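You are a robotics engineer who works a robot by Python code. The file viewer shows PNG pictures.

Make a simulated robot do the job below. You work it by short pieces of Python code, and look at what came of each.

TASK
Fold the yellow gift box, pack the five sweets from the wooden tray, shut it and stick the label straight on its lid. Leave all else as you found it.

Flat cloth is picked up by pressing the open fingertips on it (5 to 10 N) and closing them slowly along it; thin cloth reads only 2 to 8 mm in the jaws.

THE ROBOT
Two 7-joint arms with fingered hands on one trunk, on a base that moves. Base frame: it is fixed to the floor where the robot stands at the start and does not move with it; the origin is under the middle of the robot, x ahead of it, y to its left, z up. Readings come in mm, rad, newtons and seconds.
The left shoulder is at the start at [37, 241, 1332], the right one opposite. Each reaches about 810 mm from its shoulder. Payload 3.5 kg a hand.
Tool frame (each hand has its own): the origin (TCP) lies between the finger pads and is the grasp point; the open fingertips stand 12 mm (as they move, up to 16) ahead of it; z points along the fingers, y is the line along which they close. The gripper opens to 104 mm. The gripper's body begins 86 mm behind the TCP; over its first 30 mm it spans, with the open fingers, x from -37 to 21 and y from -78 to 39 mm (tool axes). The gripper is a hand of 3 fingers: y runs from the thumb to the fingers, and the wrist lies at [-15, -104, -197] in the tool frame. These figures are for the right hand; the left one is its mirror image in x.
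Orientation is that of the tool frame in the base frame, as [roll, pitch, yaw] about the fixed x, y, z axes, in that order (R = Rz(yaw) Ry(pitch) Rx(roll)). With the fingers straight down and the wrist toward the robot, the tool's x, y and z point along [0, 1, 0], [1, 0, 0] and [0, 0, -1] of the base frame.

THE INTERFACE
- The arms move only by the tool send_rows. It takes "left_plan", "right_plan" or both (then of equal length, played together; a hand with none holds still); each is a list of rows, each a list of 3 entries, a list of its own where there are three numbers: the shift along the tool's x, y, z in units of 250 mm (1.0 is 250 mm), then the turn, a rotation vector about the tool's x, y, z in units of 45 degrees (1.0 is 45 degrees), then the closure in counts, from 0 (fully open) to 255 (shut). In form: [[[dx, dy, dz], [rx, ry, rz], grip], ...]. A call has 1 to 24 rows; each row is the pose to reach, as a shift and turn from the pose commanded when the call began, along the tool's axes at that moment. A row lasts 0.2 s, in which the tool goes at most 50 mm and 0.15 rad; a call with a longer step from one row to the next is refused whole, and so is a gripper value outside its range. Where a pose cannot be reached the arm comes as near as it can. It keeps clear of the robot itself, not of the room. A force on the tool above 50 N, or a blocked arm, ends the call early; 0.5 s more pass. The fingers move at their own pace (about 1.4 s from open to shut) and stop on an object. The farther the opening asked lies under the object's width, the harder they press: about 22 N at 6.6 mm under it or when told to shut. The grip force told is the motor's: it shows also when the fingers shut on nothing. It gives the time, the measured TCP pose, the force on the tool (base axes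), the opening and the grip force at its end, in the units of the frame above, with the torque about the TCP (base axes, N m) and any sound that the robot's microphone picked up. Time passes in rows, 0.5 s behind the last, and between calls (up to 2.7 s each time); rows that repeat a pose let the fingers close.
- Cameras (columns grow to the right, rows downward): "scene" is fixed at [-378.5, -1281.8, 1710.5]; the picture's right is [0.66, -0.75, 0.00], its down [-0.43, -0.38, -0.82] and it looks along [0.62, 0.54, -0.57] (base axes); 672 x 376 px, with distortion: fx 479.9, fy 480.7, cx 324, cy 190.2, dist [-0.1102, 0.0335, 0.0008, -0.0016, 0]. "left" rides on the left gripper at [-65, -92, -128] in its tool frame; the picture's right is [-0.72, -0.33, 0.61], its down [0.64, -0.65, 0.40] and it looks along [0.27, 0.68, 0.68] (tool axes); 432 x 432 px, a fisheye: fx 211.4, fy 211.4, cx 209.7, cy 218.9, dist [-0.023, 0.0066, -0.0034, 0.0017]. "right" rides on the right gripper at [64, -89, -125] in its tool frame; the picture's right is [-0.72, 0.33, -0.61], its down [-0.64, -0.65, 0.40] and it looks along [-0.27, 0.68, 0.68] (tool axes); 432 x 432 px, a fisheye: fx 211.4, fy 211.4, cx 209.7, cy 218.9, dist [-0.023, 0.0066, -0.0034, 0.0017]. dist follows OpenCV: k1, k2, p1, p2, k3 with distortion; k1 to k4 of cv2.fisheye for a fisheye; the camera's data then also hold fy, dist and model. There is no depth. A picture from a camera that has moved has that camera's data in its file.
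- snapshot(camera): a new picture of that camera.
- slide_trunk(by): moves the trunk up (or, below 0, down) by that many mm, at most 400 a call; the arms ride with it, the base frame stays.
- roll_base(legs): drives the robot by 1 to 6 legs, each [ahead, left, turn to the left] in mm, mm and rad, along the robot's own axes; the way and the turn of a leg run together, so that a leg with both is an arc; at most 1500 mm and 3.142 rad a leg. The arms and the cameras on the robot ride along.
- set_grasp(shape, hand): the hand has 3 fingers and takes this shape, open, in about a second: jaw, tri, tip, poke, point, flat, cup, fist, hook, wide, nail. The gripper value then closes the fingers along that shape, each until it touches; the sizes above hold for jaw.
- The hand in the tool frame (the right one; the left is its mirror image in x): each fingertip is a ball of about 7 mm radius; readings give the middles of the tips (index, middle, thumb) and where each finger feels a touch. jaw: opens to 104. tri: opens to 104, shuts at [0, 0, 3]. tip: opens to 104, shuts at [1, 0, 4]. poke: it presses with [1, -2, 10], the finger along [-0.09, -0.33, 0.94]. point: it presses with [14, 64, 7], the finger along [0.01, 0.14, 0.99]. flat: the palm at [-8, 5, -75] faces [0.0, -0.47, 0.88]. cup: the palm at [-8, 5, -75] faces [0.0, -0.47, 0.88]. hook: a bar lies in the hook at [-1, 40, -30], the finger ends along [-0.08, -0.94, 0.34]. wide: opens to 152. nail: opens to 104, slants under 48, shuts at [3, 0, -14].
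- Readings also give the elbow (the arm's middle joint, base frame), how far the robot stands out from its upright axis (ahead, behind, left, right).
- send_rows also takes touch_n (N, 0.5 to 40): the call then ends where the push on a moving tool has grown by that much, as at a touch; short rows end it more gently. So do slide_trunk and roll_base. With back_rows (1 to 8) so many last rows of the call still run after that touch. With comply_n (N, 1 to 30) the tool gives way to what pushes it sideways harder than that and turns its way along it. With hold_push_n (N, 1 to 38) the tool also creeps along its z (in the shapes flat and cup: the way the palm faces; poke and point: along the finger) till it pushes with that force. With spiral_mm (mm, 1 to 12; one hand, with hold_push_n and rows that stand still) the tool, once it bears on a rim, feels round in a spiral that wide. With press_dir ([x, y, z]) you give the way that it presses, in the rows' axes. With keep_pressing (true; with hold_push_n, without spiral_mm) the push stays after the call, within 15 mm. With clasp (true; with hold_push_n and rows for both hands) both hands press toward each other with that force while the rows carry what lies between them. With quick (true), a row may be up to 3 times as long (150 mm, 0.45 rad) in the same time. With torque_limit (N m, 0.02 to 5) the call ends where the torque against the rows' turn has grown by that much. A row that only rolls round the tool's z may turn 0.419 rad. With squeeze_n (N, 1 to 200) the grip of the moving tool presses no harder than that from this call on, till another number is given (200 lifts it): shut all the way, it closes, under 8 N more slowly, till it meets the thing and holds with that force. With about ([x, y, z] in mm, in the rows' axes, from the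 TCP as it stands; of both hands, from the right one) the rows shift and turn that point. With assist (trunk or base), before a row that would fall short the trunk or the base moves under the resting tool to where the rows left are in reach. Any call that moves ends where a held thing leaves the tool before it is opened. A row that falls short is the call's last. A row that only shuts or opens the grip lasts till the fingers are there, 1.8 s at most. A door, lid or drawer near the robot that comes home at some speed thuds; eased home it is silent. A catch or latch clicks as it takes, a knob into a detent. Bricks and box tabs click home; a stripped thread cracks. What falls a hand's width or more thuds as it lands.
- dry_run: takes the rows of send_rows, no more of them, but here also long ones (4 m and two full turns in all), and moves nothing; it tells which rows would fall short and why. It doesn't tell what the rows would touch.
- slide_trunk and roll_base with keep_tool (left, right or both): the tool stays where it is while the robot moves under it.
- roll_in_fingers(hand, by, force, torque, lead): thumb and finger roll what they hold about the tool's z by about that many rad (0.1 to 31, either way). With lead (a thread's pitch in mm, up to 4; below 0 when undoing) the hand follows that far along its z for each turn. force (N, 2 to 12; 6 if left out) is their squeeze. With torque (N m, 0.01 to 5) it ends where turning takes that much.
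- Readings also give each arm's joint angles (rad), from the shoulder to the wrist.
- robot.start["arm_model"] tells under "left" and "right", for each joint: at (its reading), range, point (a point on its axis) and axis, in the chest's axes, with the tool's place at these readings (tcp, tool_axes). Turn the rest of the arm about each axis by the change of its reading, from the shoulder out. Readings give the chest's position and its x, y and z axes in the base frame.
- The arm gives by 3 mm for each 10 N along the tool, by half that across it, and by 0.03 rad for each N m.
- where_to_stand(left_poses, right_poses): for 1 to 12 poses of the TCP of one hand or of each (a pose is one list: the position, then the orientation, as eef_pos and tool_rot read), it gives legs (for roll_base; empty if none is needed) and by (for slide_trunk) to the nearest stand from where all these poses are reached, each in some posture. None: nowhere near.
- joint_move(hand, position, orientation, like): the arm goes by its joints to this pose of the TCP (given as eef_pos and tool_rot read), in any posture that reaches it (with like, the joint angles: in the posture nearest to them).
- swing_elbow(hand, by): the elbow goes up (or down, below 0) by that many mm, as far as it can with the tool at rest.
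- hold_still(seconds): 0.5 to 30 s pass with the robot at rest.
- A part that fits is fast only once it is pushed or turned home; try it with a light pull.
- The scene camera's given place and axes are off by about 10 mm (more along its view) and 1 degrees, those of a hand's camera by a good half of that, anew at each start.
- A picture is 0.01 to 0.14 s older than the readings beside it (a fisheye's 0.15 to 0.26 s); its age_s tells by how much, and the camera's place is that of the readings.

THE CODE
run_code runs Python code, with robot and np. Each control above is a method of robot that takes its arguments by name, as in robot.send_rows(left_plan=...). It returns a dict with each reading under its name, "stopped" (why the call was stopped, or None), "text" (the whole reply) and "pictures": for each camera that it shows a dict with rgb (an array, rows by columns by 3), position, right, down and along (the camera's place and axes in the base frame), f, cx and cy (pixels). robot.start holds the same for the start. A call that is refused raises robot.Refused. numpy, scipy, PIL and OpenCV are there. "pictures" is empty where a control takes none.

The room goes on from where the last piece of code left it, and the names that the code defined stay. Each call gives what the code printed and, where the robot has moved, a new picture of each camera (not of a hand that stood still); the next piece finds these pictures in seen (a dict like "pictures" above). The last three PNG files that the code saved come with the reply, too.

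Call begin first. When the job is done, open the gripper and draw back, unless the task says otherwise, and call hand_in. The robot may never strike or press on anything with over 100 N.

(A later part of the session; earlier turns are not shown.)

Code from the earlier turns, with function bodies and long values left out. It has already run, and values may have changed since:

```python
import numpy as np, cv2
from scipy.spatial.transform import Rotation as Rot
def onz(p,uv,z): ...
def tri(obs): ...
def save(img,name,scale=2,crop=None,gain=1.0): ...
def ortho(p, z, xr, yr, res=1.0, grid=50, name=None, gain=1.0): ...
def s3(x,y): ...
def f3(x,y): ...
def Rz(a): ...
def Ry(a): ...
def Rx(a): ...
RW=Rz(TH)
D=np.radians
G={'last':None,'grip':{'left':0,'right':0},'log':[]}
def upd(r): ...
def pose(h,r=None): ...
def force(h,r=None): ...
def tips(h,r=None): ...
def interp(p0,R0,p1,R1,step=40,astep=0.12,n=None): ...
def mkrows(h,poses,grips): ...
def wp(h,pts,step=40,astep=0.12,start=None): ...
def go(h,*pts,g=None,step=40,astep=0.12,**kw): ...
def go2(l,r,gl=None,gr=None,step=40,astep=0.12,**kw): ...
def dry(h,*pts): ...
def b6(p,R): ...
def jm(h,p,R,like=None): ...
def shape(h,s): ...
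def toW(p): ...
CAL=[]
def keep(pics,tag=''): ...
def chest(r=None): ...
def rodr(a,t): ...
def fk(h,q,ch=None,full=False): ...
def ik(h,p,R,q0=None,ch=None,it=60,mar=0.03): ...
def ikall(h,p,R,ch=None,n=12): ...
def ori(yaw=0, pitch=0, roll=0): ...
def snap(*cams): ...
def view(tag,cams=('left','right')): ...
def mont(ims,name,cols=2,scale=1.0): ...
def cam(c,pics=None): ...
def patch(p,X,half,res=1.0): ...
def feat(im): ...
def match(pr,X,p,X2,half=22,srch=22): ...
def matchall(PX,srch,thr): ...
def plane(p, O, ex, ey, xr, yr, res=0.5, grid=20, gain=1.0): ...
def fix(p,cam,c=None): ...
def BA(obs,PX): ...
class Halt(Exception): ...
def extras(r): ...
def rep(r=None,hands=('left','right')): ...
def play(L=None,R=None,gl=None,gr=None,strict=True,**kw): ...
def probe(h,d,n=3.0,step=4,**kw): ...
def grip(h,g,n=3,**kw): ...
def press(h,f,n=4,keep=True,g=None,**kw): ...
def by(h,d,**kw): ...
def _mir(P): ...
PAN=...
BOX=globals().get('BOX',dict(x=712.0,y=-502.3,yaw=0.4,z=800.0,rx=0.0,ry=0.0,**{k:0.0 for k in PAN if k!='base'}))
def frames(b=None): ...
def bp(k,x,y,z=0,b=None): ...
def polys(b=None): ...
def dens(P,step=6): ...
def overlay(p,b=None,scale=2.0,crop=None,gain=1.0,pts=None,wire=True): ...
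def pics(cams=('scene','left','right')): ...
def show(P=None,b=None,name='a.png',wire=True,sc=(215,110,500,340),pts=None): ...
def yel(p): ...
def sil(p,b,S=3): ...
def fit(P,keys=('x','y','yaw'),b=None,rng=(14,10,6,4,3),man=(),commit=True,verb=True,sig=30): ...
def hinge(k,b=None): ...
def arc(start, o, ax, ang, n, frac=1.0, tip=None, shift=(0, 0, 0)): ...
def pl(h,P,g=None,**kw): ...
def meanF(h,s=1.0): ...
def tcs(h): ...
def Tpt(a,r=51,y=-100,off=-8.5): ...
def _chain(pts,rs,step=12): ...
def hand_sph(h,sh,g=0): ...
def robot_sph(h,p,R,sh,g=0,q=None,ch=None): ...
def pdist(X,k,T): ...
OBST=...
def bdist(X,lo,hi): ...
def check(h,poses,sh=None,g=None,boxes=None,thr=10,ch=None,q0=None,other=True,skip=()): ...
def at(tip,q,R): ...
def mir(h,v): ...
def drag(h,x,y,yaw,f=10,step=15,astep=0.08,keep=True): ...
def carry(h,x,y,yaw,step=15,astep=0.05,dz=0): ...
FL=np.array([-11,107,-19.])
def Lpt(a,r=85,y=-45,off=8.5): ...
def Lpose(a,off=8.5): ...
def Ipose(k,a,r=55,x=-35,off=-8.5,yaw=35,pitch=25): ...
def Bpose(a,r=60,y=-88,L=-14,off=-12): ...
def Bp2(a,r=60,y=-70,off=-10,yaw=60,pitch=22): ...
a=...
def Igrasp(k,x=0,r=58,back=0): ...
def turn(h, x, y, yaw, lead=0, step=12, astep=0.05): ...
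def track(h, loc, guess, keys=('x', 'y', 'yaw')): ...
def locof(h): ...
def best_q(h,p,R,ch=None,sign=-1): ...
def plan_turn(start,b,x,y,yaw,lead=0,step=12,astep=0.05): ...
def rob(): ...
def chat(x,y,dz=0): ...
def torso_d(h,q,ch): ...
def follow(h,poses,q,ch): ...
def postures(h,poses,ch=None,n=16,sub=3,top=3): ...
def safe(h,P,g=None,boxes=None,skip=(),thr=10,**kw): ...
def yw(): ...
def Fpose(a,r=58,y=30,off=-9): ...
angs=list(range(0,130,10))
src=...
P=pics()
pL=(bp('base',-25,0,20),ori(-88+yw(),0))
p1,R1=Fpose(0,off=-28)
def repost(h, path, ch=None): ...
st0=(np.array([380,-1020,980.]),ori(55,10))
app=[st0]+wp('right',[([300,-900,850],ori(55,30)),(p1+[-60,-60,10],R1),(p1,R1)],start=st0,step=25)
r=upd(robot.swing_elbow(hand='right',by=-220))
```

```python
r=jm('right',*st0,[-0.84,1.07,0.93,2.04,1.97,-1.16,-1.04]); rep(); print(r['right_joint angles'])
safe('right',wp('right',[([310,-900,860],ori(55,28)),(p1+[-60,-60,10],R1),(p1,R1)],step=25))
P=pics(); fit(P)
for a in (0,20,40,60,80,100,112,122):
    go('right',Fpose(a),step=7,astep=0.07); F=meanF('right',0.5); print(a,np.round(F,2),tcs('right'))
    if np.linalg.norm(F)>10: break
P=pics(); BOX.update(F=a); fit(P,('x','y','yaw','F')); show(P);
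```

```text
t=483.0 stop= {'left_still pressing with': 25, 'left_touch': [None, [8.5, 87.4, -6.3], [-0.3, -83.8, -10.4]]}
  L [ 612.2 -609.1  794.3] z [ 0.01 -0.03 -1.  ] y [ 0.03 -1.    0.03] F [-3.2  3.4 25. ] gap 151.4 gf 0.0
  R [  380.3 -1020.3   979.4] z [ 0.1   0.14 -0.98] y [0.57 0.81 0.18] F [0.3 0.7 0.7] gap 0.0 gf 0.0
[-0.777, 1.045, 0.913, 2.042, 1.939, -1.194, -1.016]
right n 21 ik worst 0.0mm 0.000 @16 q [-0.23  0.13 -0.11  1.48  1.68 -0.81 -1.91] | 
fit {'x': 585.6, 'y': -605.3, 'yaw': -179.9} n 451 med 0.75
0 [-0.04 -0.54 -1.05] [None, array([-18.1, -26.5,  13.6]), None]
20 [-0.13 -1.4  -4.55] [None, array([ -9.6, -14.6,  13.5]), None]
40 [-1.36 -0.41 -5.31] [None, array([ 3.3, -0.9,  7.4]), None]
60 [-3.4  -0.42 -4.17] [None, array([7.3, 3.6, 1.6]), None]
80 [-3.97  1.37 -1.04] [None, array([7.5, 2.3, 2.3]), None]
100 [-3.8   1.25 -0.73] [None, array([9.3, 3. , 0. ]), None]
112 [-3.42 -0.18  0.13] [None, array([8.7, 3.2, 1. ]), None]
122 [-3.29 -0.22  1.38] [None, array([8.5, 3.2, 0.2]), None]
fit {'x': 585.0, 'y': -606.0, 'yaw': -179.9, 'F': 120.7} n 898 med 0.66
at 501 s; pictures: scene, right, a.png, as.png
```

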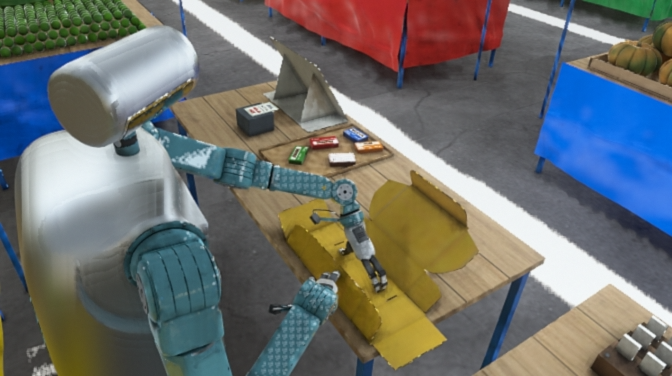

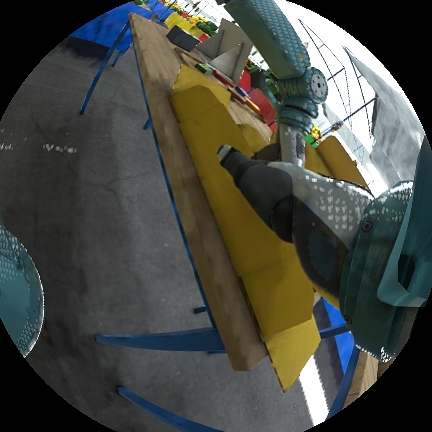

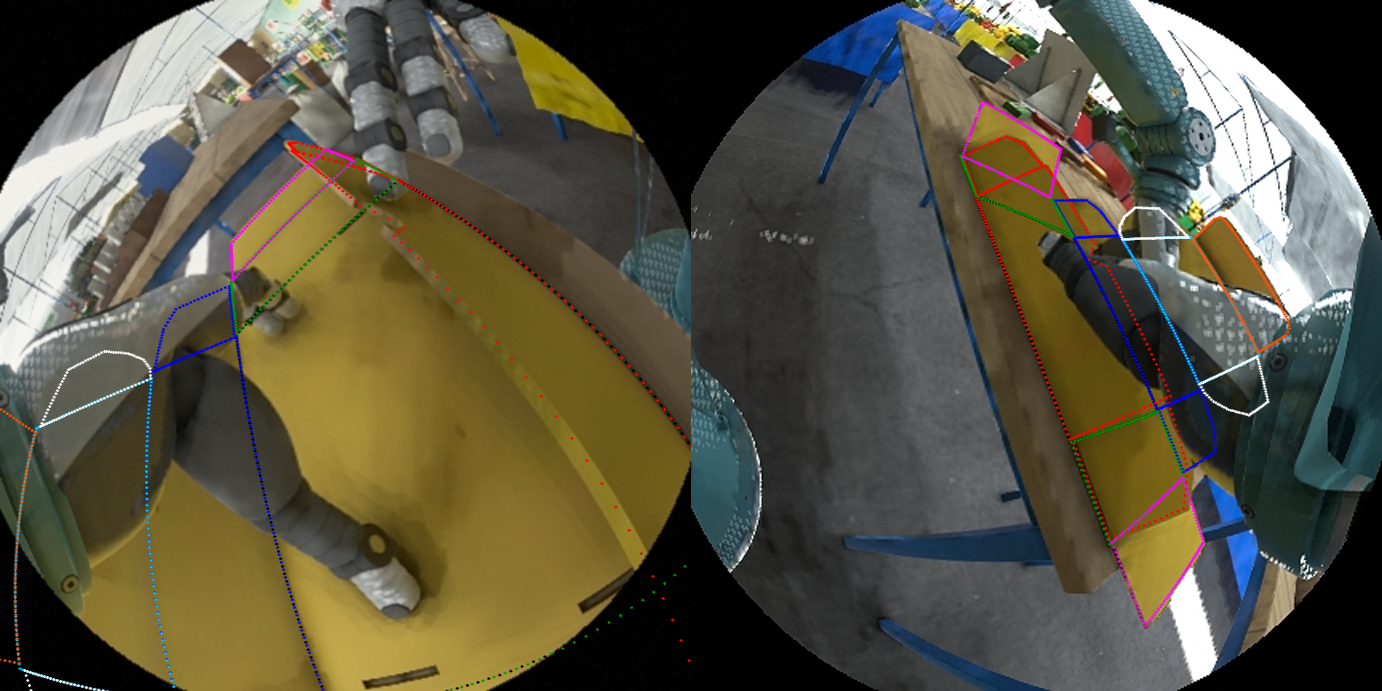

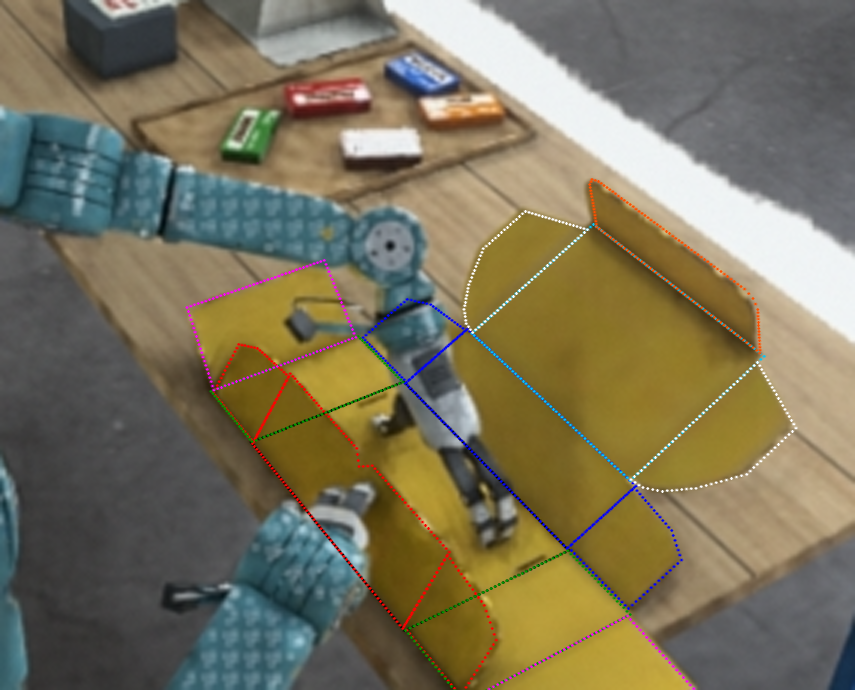

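```python
pl('right',wp('right',[Fpose(a) for a in (105,90,75)]+[(Fpose(70)[0]+[-40,-80,20],Fpose(70)[1])],step=15))
P=pics(); BOX['F']=90; fit(P,('x','y','yaw','F','B'))
lib11=r'''
TIP={'flat':('middle',(-11,107,-19.)),'point':('index',(14,63,0.)),'poke':('index',(2.6,0.4,3.))}
def orient_search(h,sh,targets,boxes,grid,ch,other=None,reach=565,cap=12,wturn=0.15,tipname=None,tip=None,g=0,free=16):
    tip=mir(h,TIP[sh][1] if tip is None else tip); S=np.vstack(list(hand_sph(h,sh,g).values()))
    S=S[np.linalg.norm(S[:,:3]-tip,axis=1)>free]; rel=S[:,:3]-tip; rad=S[:,3]
    Rs=np.array([ori(*o) for o in grid]); off=np.einsum('gij,sj->gsi',Rs,rel); sho=ch[0]+ch[1]@np.array([20,240.5 if h=='left' else -240.5,0])
    wr=np.einsum('gij,j->gi',Rs,mir(h,(-15,-104,-197))-tip); sc=[]
    for q,b in zip(targets,boxes):
        X=(off+q).reshape(-1,3); T=frames(b); d=np.full(len(X),1e9)
        for k in PAN: d=np.minimum(d,pdist(X,k,T))
        for lo,hi in OBST.values(): d=np.minimum(d,bdist(X,lo,hi)-6)
        if other is not None:
            for o in other[::2]: d=np.minimum(d,np.linalg.norm(X-o[:3],axis=1)-o[3]-8)
        d=(d.reshape(len(Rs),-1)-rad).min(1); d=np.minimum(d,(reach-np.linalg.norm(wr+q-sho,axis=1))*0.5); sc.append(d)
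    sc=np.array(sc); cost=(cap-np.minimum(sc,cap))**2/8
    Q=Rot.from_matrix(Rs).as_quat(); A=np.degrees(2*np.arccos(np.clip(np.abs(Q@Q.T),0,1))).astype(np.float32)
    W=(wturn*A**2/10).astype(np.float32); acc=cost[0]; bk=[]
    for c in cost[1:]:
        M=acc[:,None]+W; j=M.argmin(0); bk.append(j); acc=M[j,np.arange(len(j))]+c
    i=[int(acc.argmin())]
    for j in bk[::-1]: i.append(int(j[i[-1]]))
    i=i[::-1]; print(sh,[(tuple(int(v) for v in grid[k]),int(round(sc[n,k]))) for n,k in enumerate(i)])
    return [at(tip,q,Rs[k]) for q,k in zip(targets,i)]
'''
open('lib11.py','w').write(lib11); exec(lib11)
import itertools
grid=list(itertools.product(range(80,141,10),range(-10,71,10),range(-90,91,15)))
angs=[29,40,52,65,80,95,110,124]; bx=[dict(BOX,B=a,L=0) for a in angs]
ch=chat(280,-610)
for sh in ('flat','point','poke'):
    tg=[bp('B',-83-r,95,-9.5,b) for r,b in zip([95,90,80,70,66,64,64,64],bx)]
    orient_search('right',sh,tg,bx,grid,ch)
```

```text
fit {'x': 582.7, 'y': -606.5, 'yaw': -179.6, 'F': 86.5, 'B': 27.2} n 882 med 0.64
flat [((110, 30, -30), -5), ((120, 20, -45), -6), ((130, 20, -60), -1), ((140, 10, -60), 1), ((140, 0, -60), 2), ((140, -10, -75), 2), ((140, -10, -90), 2), ((140, -10, -90), -4)]
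point [((80, -10, -30), 3), ((80, -10, -30), 3), ((80, -10, -15), -2), ((100, -10, 30), 1), ((100, -10, 30), 9), ((100, -10, 30), 14), ((100, -10, 30), 18), ((100, -10, 30), 21)]
poke [((90, 10, -30), 3), ((90, 10, -30), 3), ((90, 10, -15), -1), ((90, 20, 30), -2), ((90, 20, 30), 6), ((90, 20, 30), 12), ((90, 20, 30), 16), ((90, 20, 30), 18)]
at 504 s; pictures: scene, right
```

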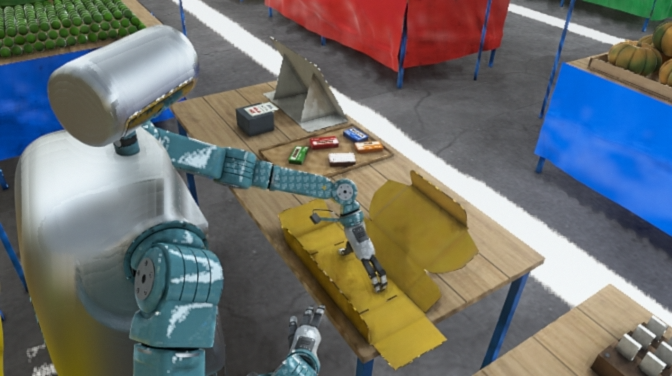

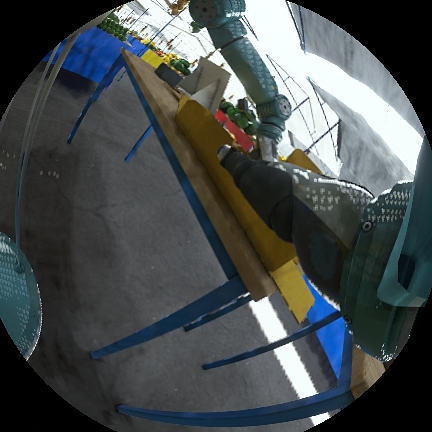

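```python
pl('right',wp('right',[Fpose(a) for a in (75,90,105,118,127)],step=12)); upd(robot.hold_still(seconds=1))
pl('right',wp('right',[Fpose(a) for a in (110,90,75)]+[(Fpose(70)[0]+[-40,-80,20],Fpose(70)[1])],step=15))
P=pics(); BOX['F']=90; fit(P,('x','y','yaw','F','B'))
def bw(bx_,by_,z=0): return bp('base',bx_,by_,z)
# left hold for the back wall: front-left part of the base and the left side wall
def holdpose(bx_,by_,roll=0,z=-6,yaw=-90): 
    return at((0,0,-12),bw(bx_,by_,z+14),ori(yaw+yw(),0,0) if roll==0 else Ry(D(-roll))@ori(yaw+yw(),0))
ch=chat(270,-610)
angs=[29,40,52,65,80,95,110,124]; bx=[dict(BOX,B=a,L=0) for a in angs]
for bx_,by_,roll in ((38,-105,14),(30,-105,14),(45,-105,8),(35,-115,12)):
    hp=holdpose(bx_,by_,roll); q=postures('left',[hp],ch,top=1)
    check('left',[hp]*len(bx),boxes=bx,ch=ch,q0=q,other=False,skip=('table','base','Sm'),thr=25)
```

```text
fit {'x': 582.2, 'y': -607.1, 'yaw': -179.7, 'F': 93.8, 'B': 28.4} n 846 med 0.65
  left mar 0.27 torso 73 [ 0.46  0.93 -1.21  2.24 -2.48  0.77  2.71] -> [ 0.46  0.93 -1.21  2.24 -2.48  0.77  2.71]
left n 8 ik worst 0.1mm 0.000 @0 q [ 0.46  0.93 -1.21  2.24 -2.48  0.77  2.71] | body-Dm -14@7, thumb-Fm 1@0, thumb-F 1@0, body-F 3@0, fore-Dm 5@7, index-F 6@0, body-Fm 9@0, thumb-Im 10@0, body-L 20@7, middle-F 24@0
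  left mar 0.29 torso 79 [ 0.48  0.92 -1.21  2.22 -2.45  0.77  2.7 ] -> [ 0.48  0.92 -1.21  2.22 -2.45  0.77  2.7 ]
left n 8 ik worst 0.0mm 0.000 @0 q [ 0.48  0.92 -1.21  2.22 -2.45  0.77  2.7 ] | body-Dm -21@7, fore-Dm -0@7, thumb-F 8@0, thumb-Fm 9@0, thumb-Im 10@0, body-F 10@0, index-F 14@0, body-Fm 14@0, body-L 15@7
  left mar 0.30 torso 83 [ 0.5   0.92 -1.22  2.22 -2.33  0.81  2.69] -> [ 0.5   0.92 -1.22  2.22 -2.33  0.81  2.69]
left n 8 ik worst 0.0mm 0.000 @0 q [ 0.5   0.92 -1.22  2.22 -2.33  0.81  2.69] | body-Dm -23@7, fore-Dm -2@7, thumb-Fm 2@0, thumb-F 4@0, body-F 5@0, index-F 6@0, thumb-Im 10@0, body-Fm 11@0, body-L 16@7, middle-F 24@0
  left mar 0.29 torso 86 [ 0.48  0.96 -1.2   2.22 -2.38  0.76  2.66] -> [ 0.48  0.96 -1.2   2.22 -2.38  0.76  2.66]
left n 8 ik worst 0.0mm 0.000 @0 q [ 0.48  0.96 -1.2   2.22 -2.38  0.76  2.66] | body-Dm -20@7, thumb-Im 2@0, fore-Dm 6@7, thumb-Fm 7@0, body-F 8@0, thumb-F 11@0, index-F 11@0, body-Fm 11@0, body-L 22@7
at 512 s; pictures: scene
```

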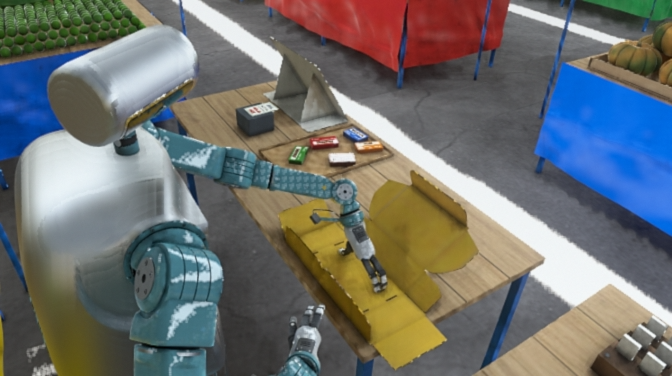

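```python
Pl=wp('left',[pose('left')[0]+[0,0,130]]); safe('left',Pl,skip=('base','table'))
safe('right',wp('right',[([360,-960,930],ori(75,20))]))
r=upd(robot.roll_base(legs=[[200,0,0]],keep_tool='left')); rep(); print(rob(),r['left_joint angles'],r['right_joint angles'])
P=pics(); fit(P,('x','y','yaw','F','B','L','Im')); show(P,sc=None)
```

```text
left n 4 ik worst 0.1mm 0.000 @0 q [ 1.19  0.22 -1.06  1.1  -1.68  1.2   2.27] | 
right n 6 ik worst 0.1mm 0.000 @2 q [-0.77  1.17  0.58  1.94  2.23 -1.12 -1.54] | 
t=520.3 stop= 
  L [ 609.6 -608.8  910.2] z [ 0.  0. -1.] y [ 0.04 -1.   -0.  ] F [-0.1 -0.1  0.2] gap 152.0 gf 0.1
  R [ 554.9 -960.6  930.6] z [ 0.09  0.33 -0.94] y [0.25 0.91 0.34] F [ 0.6 -0.2  0. ] gap 0.0 gf 0.0
[ 2.68924383e+02 -6.15163910e+02 -1.85941763e-03] [0.932, 0.527, -1.182, 2.07, -2.03, 1.187, 2.943] [-0.723, 1.108, 0.581, 1.969, 2.166, -1.169, -1.478]
fit {'x': 581.5, 'y': -606.9, 'yaw': -179.5, 'F': 90.2, 'B': 31.4, 'L': -4.2, 'Im': 43.2} n 714 med 0.53
at 520 s; pictures: scene, right, left, a.png
```

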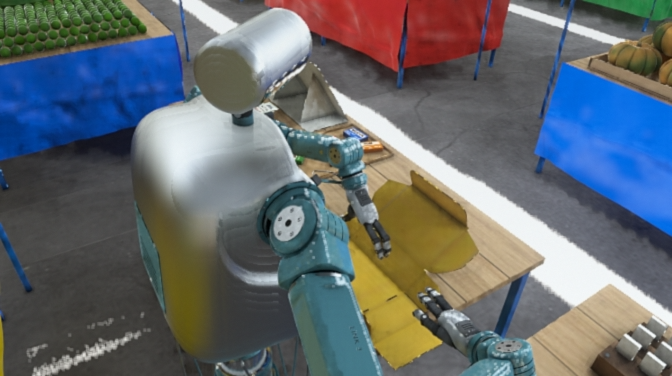

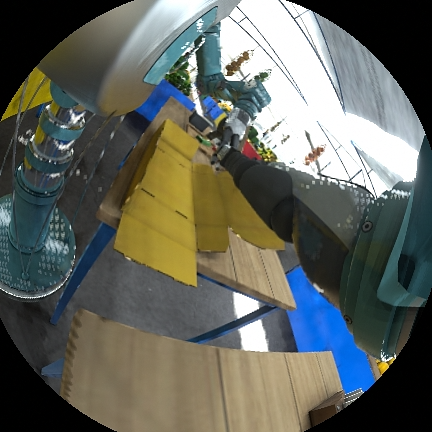

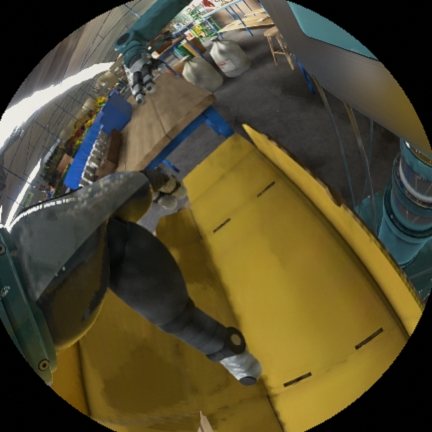

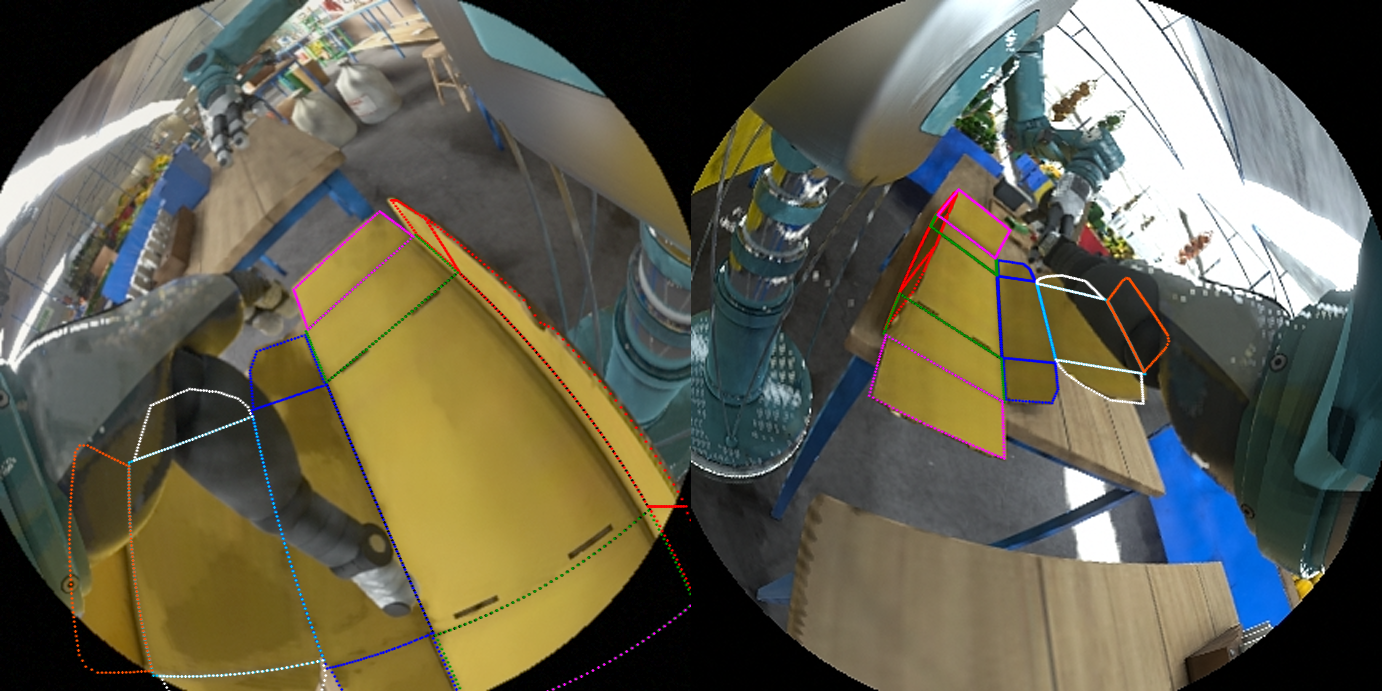

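```python
BOX.update(B=29,L=-1)
KA=[29,40,52,65,80,95]; KO=np.array([(108,28,-28),(118,20,-42),(128,18,-55),(135,10,-60),(135,0,-62),(135,-8,-72)],float); KR=[97,90,80,70,66,64]
def B3(a,off=-9.5,y=92):
    o=[np.interp(a,KA,KO[:,i]) for i in range(3)]; o[0]+=yw()
    return at(FL,bp('B',-83-np.interp(a,KA,KR),y,off,dict(BOX,B=a)),ori(*o))
p1,R1=B3(29,-24); fdir=R1@np.array([0,.82,.57]); fh=fdir*[1,1,0]
app=wp('right',[(p1-fh*150+[0,0,70],R1),(p1-fh*110+[0,0,12],R1),(p1,R1)],step=25)
angs=list(range(29,96,6)); path=[B3(a) for a in angs]
for rx,ry in ((269,-615),(285,-660),(285,-720)):
    ch=chat(rx,ry); print(rx,ry)
    q=check('right',app[-10:],ch=ch); check('right',path,boxes=[dict(BOX,B=a) for a in angs],q0=q,ch=ch)
postures('right',app[-10:]+path,chat(285,-660));
```

```text
269 -615
right n 10 ik worst 27.9mm 0.037 @4 q [ 0.91  0.25 -0.52  0.2   1.89 -1.45 -2.61] | cam-table2 -28@6, thumb-table -3@9, middle-Dp 6@9, index-Bp 10@9, index-table 10@9, middle-L 10@9
right n 12 ik worst 0.1mm 0.000 @1 q [ 0.37  0.55 -0.33  1.44  1.82 -1.24 -2.97] | middle-Dp -8@1, middle-L -5@1, index-Bp -3@1, index-B -3@0, thumb-Bp -2@0, index-Dp -2@0, middle-B -1@5, index-L -0@0, middle-Bp 1@5, body-Bp 8@4
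285 -660
right n 10 ik worst 7.3mm 0.040 @9 q [ 0.95  0.15 -0.59  0.06  1.94 -1.44 -2.67] | cam-table2 -28@6, thumb-table -3@9, middle-Dp 6@9, index-Bp 10@9, index-table 10@9, middle-L 10@9
right n 12 ik worst 68.5mm 0.613 @11 q [ 1.17  0.11 -0.56  0.06  1.71 -1.7  -2.97] | middle-Dp -8@1, middle-L -5@1, index-Bp -3@1, index-B -3@0, thumb-Bp -2@0, index-Dp -2@0, middle-B -1@5, index-L -0@0, middle-Bp 1@5, body-Bp 8@4
285 -720
right n 10 ik worst 0.1mm 0.000 @1 q [ 0.69  0.24 -0.63  0.75  1.9  -1.16 -2.31] | cam-table2 -28@6, thumb-table -3@9, middle-Dp 6@9, index-Bp 10@9, index-table 10@9, middle-L 10@9
right n 12 ik worst 0.0mm 0.000 @0 q [ 0.4   0.48 -0.58  1.58  1.72 -0.96 -2.81] | middle-Dp -8@1, middle-L -5@1, index-Bp -3@1, index-B -3@0, thumb-Bp -2@0, index-Dp -2@0, middle-B -1@5, index-L -0@0, middle-Bp 1@5, body-Bp 8@4
  right mar 0.35 torso 143 [ 0.66  0.68 -0.52  0.91 -1.07  1.47  0.93] -> [ 0.37  0.59 -0.5   1.56 -1.3   1.05  0.23]
  right mar 0.35 torso 185 [ 1.32  0.82 -2.11  0.91  0.16  1.23  0.44] -> [ 1.2   0.86 -1.85  1.56  0.    0.58 -0.56]
  right mar 0.35 torso 165 [ 0.84  0.82 -1.03  0.91 -0.66  1.31  0.8 ] -> [ 0.6   0.79 -0.94  1.56 -0.93  0.79  0.07]
at 520 s; pictures: none, as the robot has not moved
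```

```python
KO=np.array([(106,19,-26),(116,16,-40),(126,14,-52),(132,8,-58),(132,0,-62),(132,-8,-72)],float); KR=[103,94,82,70,66,64]
p1,R1=B3(29,-24,100); fdir=R1@np.array([0,.82,.57]); fh=fdir*[1,1,0]
app=wp('right',[(p1-fh*135+[0,0,90],R1),(p1-fh*100+[0,0,14],R1),(p1-fh*60+[0,0,3],R1),(p1,R1)],step=20)
path=[B3(a) for a in angs]
upd(robot.roll_base(legs=[[10,-90,0]],keep_tool='left')); print(rob(),G['last']['left_joint angles'])
app=wp('right',[(p1-fh*135+[0,0,90],R1),(p1-fh*100+[0,0,14],R1),(p1-fh*60+[0,0,3],R1),(p1,R1)],step=20)
q=check('right',app); check('right',path,boxes=[dict(BOX,B=a) for a in angs],q0=q)
print(dry('right',*app[::3],*path))
hp=holdpose(0,-10,0); check('left',wp('left',[hp]),skip=('base','table')); check('left',[hp],boxes=dict(BOX,B=96,L=5),skip=('base','table'),thr=30);
```

```text
[ 2.74074987e+02 -6.73416217e+02  1.40582367e-04] [0.876, 0.74, -1.117, 2.175, -1.932, 1.145, 2.834]
right n 24 ik worst 0.1mm 0.000 @2 q [ 0.69  0.39 -0.64  0.96  1.77 -1.14 -2.11] | middle-Dp -3@23, thumb-Bp 1@23, index-Dp 5@23, middle-L 7@23, cam-table2 8@20, index-Bp 9@23, thumb-table 10@23
right n 12 ik worst 0.2mm 0.000 @6 q [ 0.35  0.54 -0.49  1.59  1.76 -0.99 -2.84] | middle-Dp -11@2, index-Dp -10@0, thumb-Bp -10@1, middle-L -7@0, index-B -5@1, index-Bp -4@1, index-L -4@0, middle-B -2@5, middle-Bp -0@6, body-Bp 9@11
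every row is in reach
right fingertips at the last pose, as now bent (base frame): [[408.0, -891.0, 848.0], [414.0, -874.0, 867.0], [398.0, -941.0, 834.0]]
left n 3 ik worst 0.0mm 0.000 @2 q [ 0.67  0.76 -1.23  2.02 -2.06  0.92  2.62] | 
left n 1 ik worst 0.0mm 0.000 @0 q [ 0.67  0.76 -1.23  2.02 -2.06  0.92  2.62] | body-L -13@0, body-Dm -13@0, body-T -7@0, fore-L -7@0, fore-Dm -7@0, fore-T -1@0, thumb-Sm 24@0
at 524 s; pictures: scene, right
```

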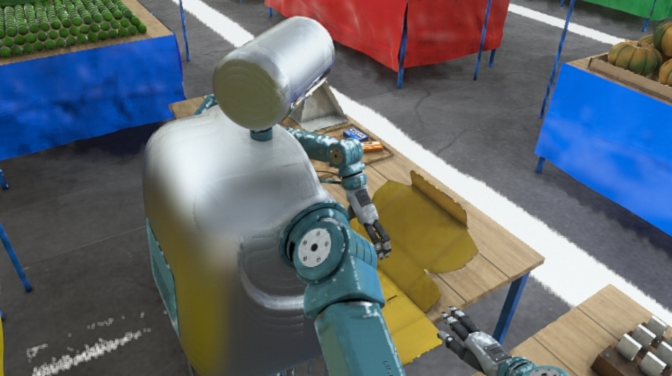

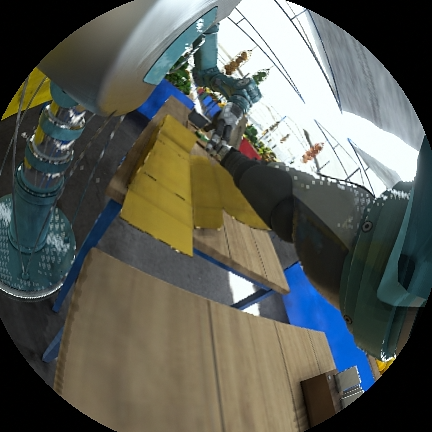

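```python
def hold(h,hp,f=25,up=45):
    safe(h,wp(h,[(hp[0]+[0,0,up],hp[1]),(hp[0]+[0,0,18],hp[1])],step=25),skip=('base','table'))
    probe(h,[0,0,-32],3,4); R=pose(h)[1]; press(h,f,press_dir=(R.T@np.array([0,0,-1.])).tolist()); rep(hands=[h])
hp=holdpose(26,-85,11); check('left',[hp]*3,boxes=[dict(BOX,B=a,L=0) for a in (90,110,124)],skip=('base','table'),thr=20)
hold('left',hp,28)
safe('right',app)
for a in (29,38,47,56,65,74):
    go('right',B3(a),step=7,astep=0.07); F=meanF('right',0.5); print(a,np.round(F,2),tcs('right'))
    if np.linalg.norm(F)>10: break
P=pics(); BOX.update(B=a,L=5); fit(P,('x','y','yaw','B','L')); show(P,sc=None);
```

```text
left n 3 ik worst 0.1mm 0.000 @0 q [ 0.5   1.08 -1.21  2.22 -2.24  0.68  2.56] | body-Dm -37@2, fore-Dm -17@2, body-L -5@2, thumb-Sm -0@0, body-T 17@2, thumb-F 19@0
left n 7 ik worst 0.0mm 0.000 @2 q [ 0.53  1.1  -1.2   2.27 -2.23  0.71  2.59] | 
t=529.5 stop= {'left_mean force': [-0.33, 4.83, 20.38], 'left_still pressing with': 28, 'left_touch': [[-8.4, 86.0, -9.8], [6.7, 87.8, -6.9], [-0.6, -85.5, -11.5]], 'right_mean force': [0.36, -0.1, -0.11], 'stops so far': 1}
  L [ 557.5 -524.4  793. ] z [ 0.2  -0.02 -0.98] y [ 0.   -1.    0.02] F [-1.8  6.1 28.8] gap 151.5 gf 0.1
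right n 24 ik worst 0.1mm 0.000 @2 q [ 0.68  0.39 -0.64  0.96  1.77 -1.14 -2.11] | middle-Dp -3@23, thumb-Bp 1@23, index-Dp 5@23, middle-L 7@23, cam-table2 8@20, index-Bp 9@23, thumb-table 10@23
t=534.1 stop=stopped in row 21 (right hand): the force on the tool passed its limit at 64 N (the readings are from after th {'left_touch': [[-9.4, 79.2, -6.8], [5.3, 83.4, -4.0], [-3.0, -83.2, -9.4]], 'stops so far': '2, the hardest at 64 N'}
  L [ 559.6 -524.3  796. ] z [ 0.2  -0.02 -0.98] y [ 0.01 -1.    0.02] F [0.9 1.  8. ] gap 150.7 gf 0.1
  R [ 797.4 -893.8  793.5] z [ 0.3   0.32 -0.9 ] y [-0.26  0.93  0.25] F [ 0.   0.  -0.9] gap 0.0 gf 0.1
Traceback (most recent call last):
  File "code69", line 7, in <module>
    safe('right',app)
    ~~~~^^^^^^^^^^^^^
Halt: []stopped in row 21 (right hand): the force on the tool passed its limit at 64 N (the readings are from after the stop); the commanded pose is now the measured one
at 534 s; hardest force stop 64 N; pictures: scene, right, left
```

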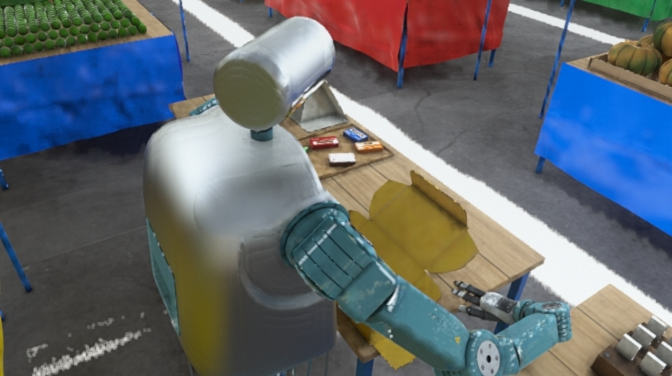

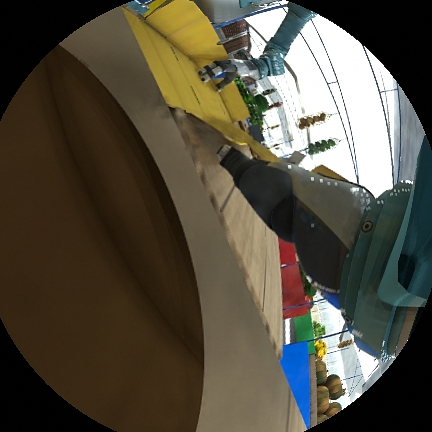

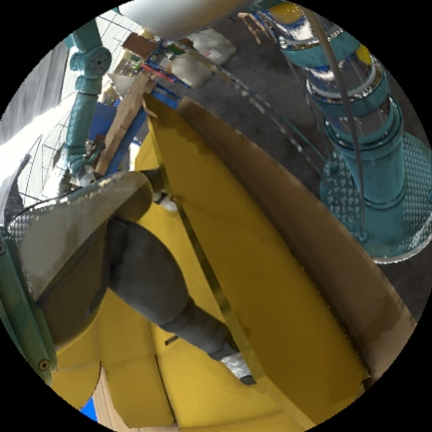

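```python
p,R=pose('right'); print('cam',p+R@np.array([64,-89,-125]))
r=by('right',[0,0,70],step=8,touch_n=8); rep()
r=by('right',[0,-20,50],step=15,touch_n=8); rep()
Pn=pics()
a=fix(CAL[10]['p'],'right'); b=fix(CAL[15]['p'],'right'); c=fix(CAL[19]['p'],'right')
mont([a['rgb'],b['rgb'],Pn['right']['rgb']],'a.png',3,1.0)
for z in (800,830,850,870): print(z,np.round(onz(P['right'],[(82,308),(314,350)],z)) ,np.round(onz(P['scene'],[(611,285)],z)))
```

```text
cam [  724.35493043 -1027.50168464   860.06530729]
t=537.4 stop= {'left_touch': [[-7.2, 82.9, -9.1], None, [-1.0, -83.7, -9.8]], 'stops so far': '2, the hardest at 64 N'}
  L [ 558.9 -524.6  795.7] z [ 0.2  -0.01 -0.98] y [ 0.01 -1.    0.01] F [-0.9  1.1  6.6] gap 151.7 gf 0.0
  R [ 796.6 -894.9  863.4] z [ 0.31  0.34 -0.89] y [-0.26  0.93  0.26] F [-0.3  0.1 -1.2] gap 0.0 gf 0.0
t=540.6 stop= {'left_touch': [[-7.5, 83.2, -8.6], None, [-0.6, -84.2, -10.1]], 'stops so far': '2, the hardest at 64 N'}
  L [ 559.1 -525.4  795.3] z [ 0.2  -0.01 -0.98] y [ 0.01 -1.    0.01] F [-0.5 -0.2  3.8] gap 151.8 gf 0.1
  R [ 797.8 -915.5  916. ] z [ 0.31  0.34 -0.89] y [-0.26  0.93  0.26] F [ 0.5 -1.   0.6] gap 0.0 gf 0.1
800 [[ 494. -993.  800.]
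 [1125. -989.  800.]] [[ 1166. -1000.   800.]]
830 [[  489. -1005.   830.]
 [ 1035. -1001.   830.]] [[ 1129. -1011.   830.]]
850 [[  486. -1013.   850.]
 [  975. -1010.   850.]] [[ 1105. -1019.   850.]]
870 [[  482. -1021.   870.]
 [  916. -1018.   870.]] [[ 1080. -1026.   870.]]
at 541 s; pictures: scene, right, a.png
```

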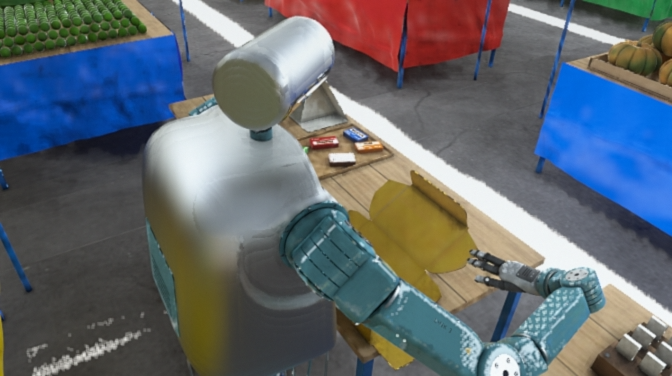

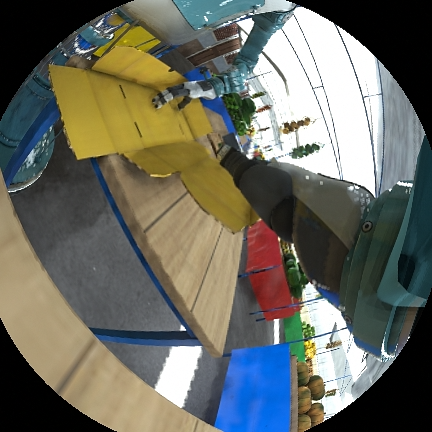

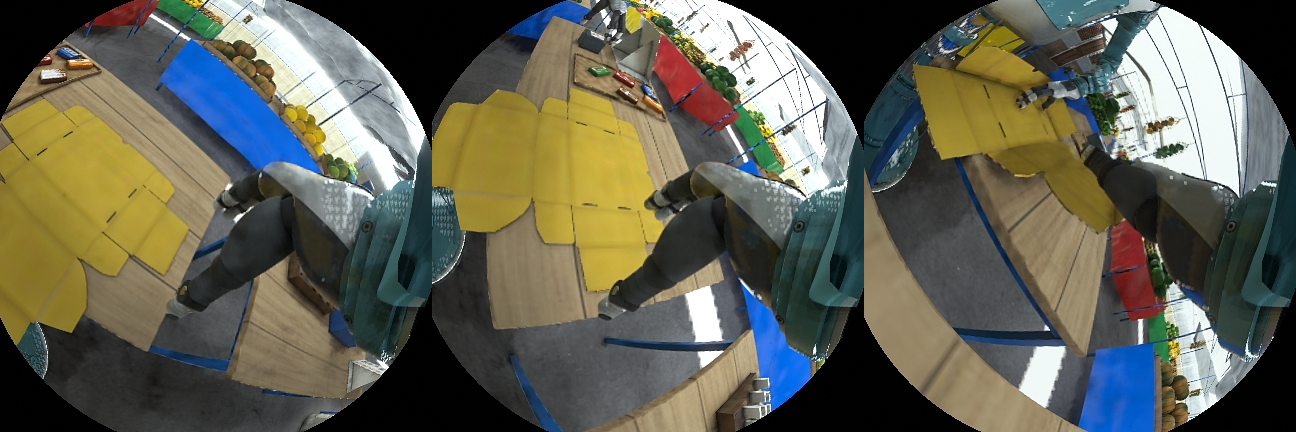

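```python
OBST['table2']=((478,-1800,700),(1180,-1005,857)); OBST['cans']=((800,-1450,850),(1180,-1090,970))
def safe(h,P,g=None,boxes=None,skip=(),thr=10,hard=8,**kw):
    import io,contextlib
    buf=io.StringIO()
    with contextlib.redirect_stdout(buf): check(h,P,g=g if np.isscalar(g) else None,boxes=boxes,skip=skip,thr=thr)
    s=buf.getvalue(); print(s,end='')
    import re
    for a,b,d in re.findall(r'(\w+)-(\w+) (-?\d+)@',s.split('|')[1]):
        if b in('table2','cans','tray','disp','stand','other') and int(d)<hard or b=='table' and a in('body','cam','fore','upper') and int(d)<hard: raise Halt('too near: %s %s %s'%(a,b,d))
    Q=[P[int(round(i))] for i in np.linspace(0,len(P)-1,min(24,len(P)))]
    t=robot.dry_run(**{h+'_plan':mkrows(h,Q,[G['grip'][h]]*len(Q))})['text']
    if 'every row is in reach' not in t: raise Halt(t)
    return pl(h,P,g,**kw)
safe('left',wp('left',[pose('left')[0]+[-10,0,50],([570,-540,930],ori(-80,0))]),skip=('base','table'))
safe('right',wp('right',[([700,-930,960],ori(85,10)),([520,-950,970],ori(60,10))]))
shape('left','jaw')
r=upd(robot.roll_base(legs=[[-150,-60,0]],keep_tool='left')); print(rob()); rep()
P=pics(); fit(P,('x','y','yaw','F','B','L','Im'))
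def Ipose(k,a,r=55,x=35,off=-8.5,yaw=45,pitch=20):
    s=1 if k=='Ip' else -1
    return at(FL,bp(k,x,s*(205+r),off,dict(BOX,**{k:a})),ori(yaw+yw(),pitch))
hp=(bw(-8,152,10),ori(-25+yw(),-0.5)); check('left',wp('left',[(hp[0]+[0,0,120],hp[1]),hp]),skip=('base','Sp','table'))
p1,R1=Ipose('Ip',0,off=-32,yaw=40)
app=wp('right',[(p1+[-85,-35,70],R1),(p1+[-65,-30,0],R1),(p1,R1)],step=25); q=check('right',app)
angs=list(range(0,85,10)); check('right',[Ipose('Ip',a,off=-12,yaw=40) for a in angs],boxes=[dict(BOX,Ip=a) for a in angs],q0=q,other=robot_sph('left',*hp,'jaw',0));
print(dry('right',*app[::3],*[Ipose('Ip',a,off=-12,yaw=40) for a in angs]))
```

```text
left n 5 ik worst 0.0mm 0.000 @2 q [ 0.75  1.06 -1.    2.43 -1.92  1.05  2.93] | 
right n 9 ik worst 7.5mm 0.042 @8 q [ 0.55  1.98 -1.16  2.48  2.59 -0.29 -1.55] | 
Traceback (most recent call last):
  File "code71", line 16, in <module>
    safe('right',wp('right',[([700,-930,960],ori(85,10)),([520,-950,970],ori(60,10))]))
    ~~~~^^^^^^^^^^^^^^^^^^^^^^^^^^^^^^^^^^^^^^^^^^^^^^^^^^^^^^^^^^^^^^^^^^^^^^^^^^^^^^^
  File "code71", line 13, in safe
    if 'every row is in reach' not in t: raise Halt(t)
                                         ^^^^^^^^^^^^^
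Halt: right hand would fall short: row 9 (row 9: joint 4 at its end (1 is at the shoulder); short by 10.0 mm and 0.017 rad; the last pose is in reach with the trunk moved by 50.0 mm; with assist the robot looks for a place from which the rows are in reach)
right fingertips at the last pose, as now bent (base frame): [[253.0, -996.0, 1010.0], [276.0, -1006.0, 1006.0], [202.0, -1003.0, 1025.0]]
at 542 s; pictures: scene, left
```

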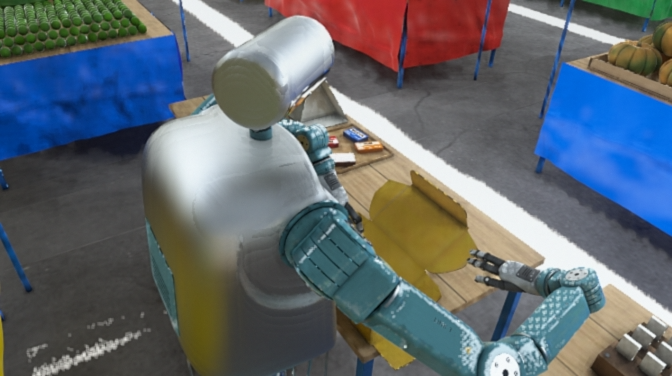

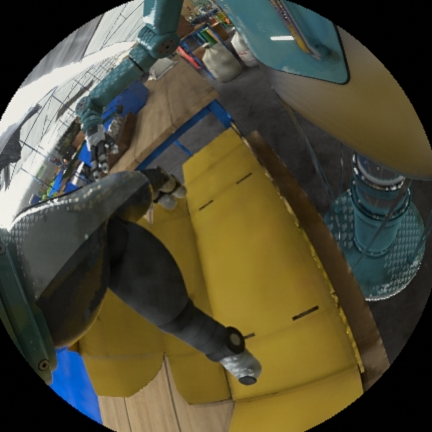

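```python
safe('right',wp('right',[([640,-930,950],ori(75,15))]))
shape('left','jaw')
r=upd(robot.roll_base(legs=[[-170,-40,0]],keep_tool='left')); print(rob()); rep()
P=pics(); fit(P,('x','y','yaw','F','B','L','Im'))
def Ipose(k,a,r=55,x=35,off=-8.5,yaw=45,pitch=20):
    s=1 if k=='Ip' else -1
    return at(FL,bp(k,x,s*(205+r),off,dict(BOX,**{k:a})),ori(yaw+yw(),pitch))
hp=(bw(-8,152,10),ori(-25+yw(),-0.5)); check('left',wp('left',[(hp[0]+[0,0,120],hp[1]),hp]),skip=('base','Sp','table'))
p1,R1=Ipose('Ip',0,off=-32,yaw=40)
app=wp('right',[(p1+[-85,-35,90],R1),(p1+[-65,-30,0],R1),(p1,R1)],step=25); q=check('right',app)
angs=list(range(0,85,10)); check('right',[Ipose('Ip',a,off=-12,yaw=40) for a in angs],boxes=[dict(BOX,Ip=a) for a in angs],q0=q,other=robot_sph('left',*hp,'jaw',0));
print(dry('right',*app[::3],*[Ipose('Ip',a,off=-12,yaw=40) for a in angs]))
```

```text
right n 5 ik worst 0.1mm 0.001 @4 q [ 0.14  1.24 -0.25  2.06  1.92 -0.96 -1.03] | 
[ 1.02179284e+02 -7.15844008e+02 -3.85941763e-03]
t=548.8 stop= {'stops so far': '2, the hardest at 64 N'}
  L [ 571.9 -539.9  926.8] z [-0.   -0.01 -1.  ] y [ 0.17 -0.99  0.01] F [0.3 1.1 0.3] gap 96.9 gf 0.1
  R [ 469.4 -970.1  948.9] z [ 0.07  0.25 -0.96] y [0.25 0.93 0.26] F [-0.5 -0.7 -0.6] gap 0.0 gf 0.0
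fit {'x': 582.8, 'y': -608.3, 'yaw': -179.5, 'F': 89.9, 'B': 28.7, 'L': 1.3, 'Im': 44.3} n 1146 med 0.61
left n 12 ik worst 21.6mm 0.320 @8 q [ 0.44 -0.12 -0.41  1.44 -2.83  1.14  2.97] | fore-torso -5@11
right n 14 ik worst 0.1mm 0.001 @12 q [-0.09  0.77 -0.56  1.72  1.27 -0.2  -0.8 ] | middle-Ip 5@13
right n 9 ik worst 0.0mm 0.000 @0 q [-0.23  0.62 -0.27  2.07  0.8  -0.57 -0.41] | middle-Ip -9@0, index-Ip -7@0
every row is in reach
right fingertips at the last pose, as now bent (base frame): [[237.0, -949.0, 856.0], [256.0, -966.0, 854.0], [186.0, -940.0, 863.0]]
at 551 s; pictures: scene, right, left
```

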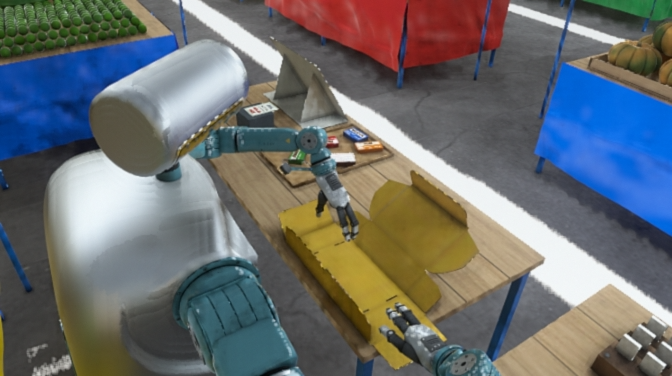

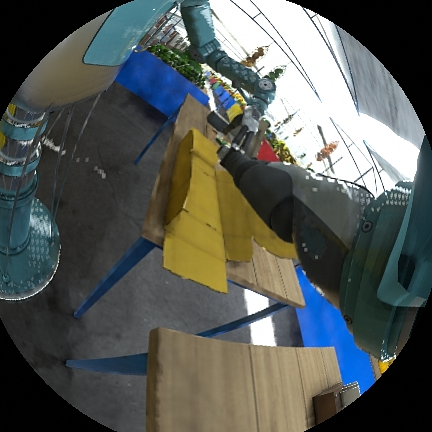

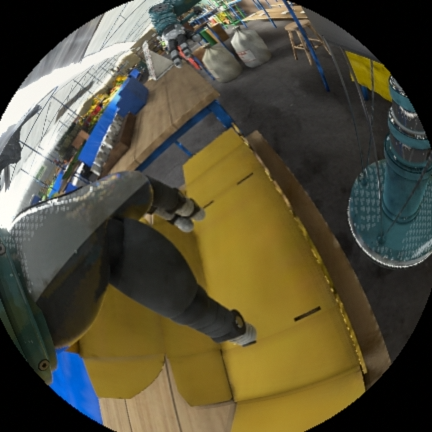

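```python
hp=(bw(-5,122,10),ori(-75+yw(),-0.5))
safe('left',wp('left',[(hp[0]+[0,0,110],hp[1]),(hp[0]+[0,0,18],hp[1])],step=25),skip=('base','Sp','table'))
probe('left',[0,0,-32],3,4); press('left',25); rep(hands=['left']); print(np.round(tips('left')))
safe('right',app,touch_n=12); rep(hands=['right'])
for a in (0,20,40,60,74):
    go('right',Ipose('Ip',a,off=-12,yaw=40),step=6); F=meanF('right',0.5); print(a,np.round(F,2),tcs('right'))
    if np.linalg.norm(F)>9: break
P=pics(); BOX['Ip']=a+8; fit(P,('x','y','yaw','Ip'))
pl('right',wp('right',[Ipose('Ip',a,off=-12,yaw=40) for a in (60,45,30)]+[(Ipose('Ip',25,off=-12,yaw=40)[0]+[-90,-30,50],R1)],step=12))
P=pics(); BOX['Ip']=50; fit(P,('x','y','yaw','Ip','F')); show(P,sc=None);
```

```text
left n 12 ik worst 0.0mm 0.000 @11 q [ 0.97  0.3  -1.19  1.38 -2.    0.97  2.72] | 
t=559.1 stop= {'left_mean force': [-1.35, 3.44, 15.96], 'left_still pressing with': 25, 'left_touch': [None, [7.4, 58.8, 11.0], [-0.3, -61.3, 6.9]], 'right_mean force': [-0.13, 0.18, -0.06], 'stops so far': '2, the hardest at 64 N'}
  L [ 588.3 -734.4  811.1] z [ 0.02 -0.03 -1.  ] y [ 0.26 -0.96  0.03] F [-4.   5.6 22.5] gap 93.0 gf 0.1
[[ 597. -792.  809.]
 [ 614. -788.  810.]
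 [ 572. -675.  808.]]
right n 14 ik worst 0.1mm 0.001 @4 q [ 0.25  0.97 -1.11  1.71  1.95  0.13 -1.21] | middle-Ip 5@13
t=573.9 stop= {'left_still pressing with': 25, 'left_touch': [None, [8.3, 61.9, 10.5], [-4.4, -64.1, 7.7]], 'stops so far': '2, the hardest at 64 N'}
  R [ 470.9 -921.3  714.5] z [ 0.26  0.22 -0.94] y [0.71 0.61 0.34] F [-1.   0.9 -0.3] gap 0.0 gf 0.1
0 [-0.1  -0.83 -0.91] [None, array([-35.4, -25.6,  28.2]), None]
20 [-0.51 -0.69 -1.96] [array([-13.2,  -9.4,  17.6]), None, None]
40 [-0.2  -1.11 -2.91] [array([-1.8,  5.6,  7.7]), None, None]
60 [-0.01 -1.82 -1.76] [array([1.3, 8.1, 2.8]), None, None]
74 [-0.22 -1.83 -0.63] [array([3.3, 9. , 2.9]), None, None]
fit {'x': 586.8, 'y': -606.0, 'yaw': -179.4, 'Ip': 82.4} n 786 med 0.84
fit {'x': 583.8, 'y': -607.4, 'yaw': -179.6, 'Ip': 49.5, 'F': 92.4} n 840 med 0.57
at 588 s; pictures: scene, right, left, a.png
```

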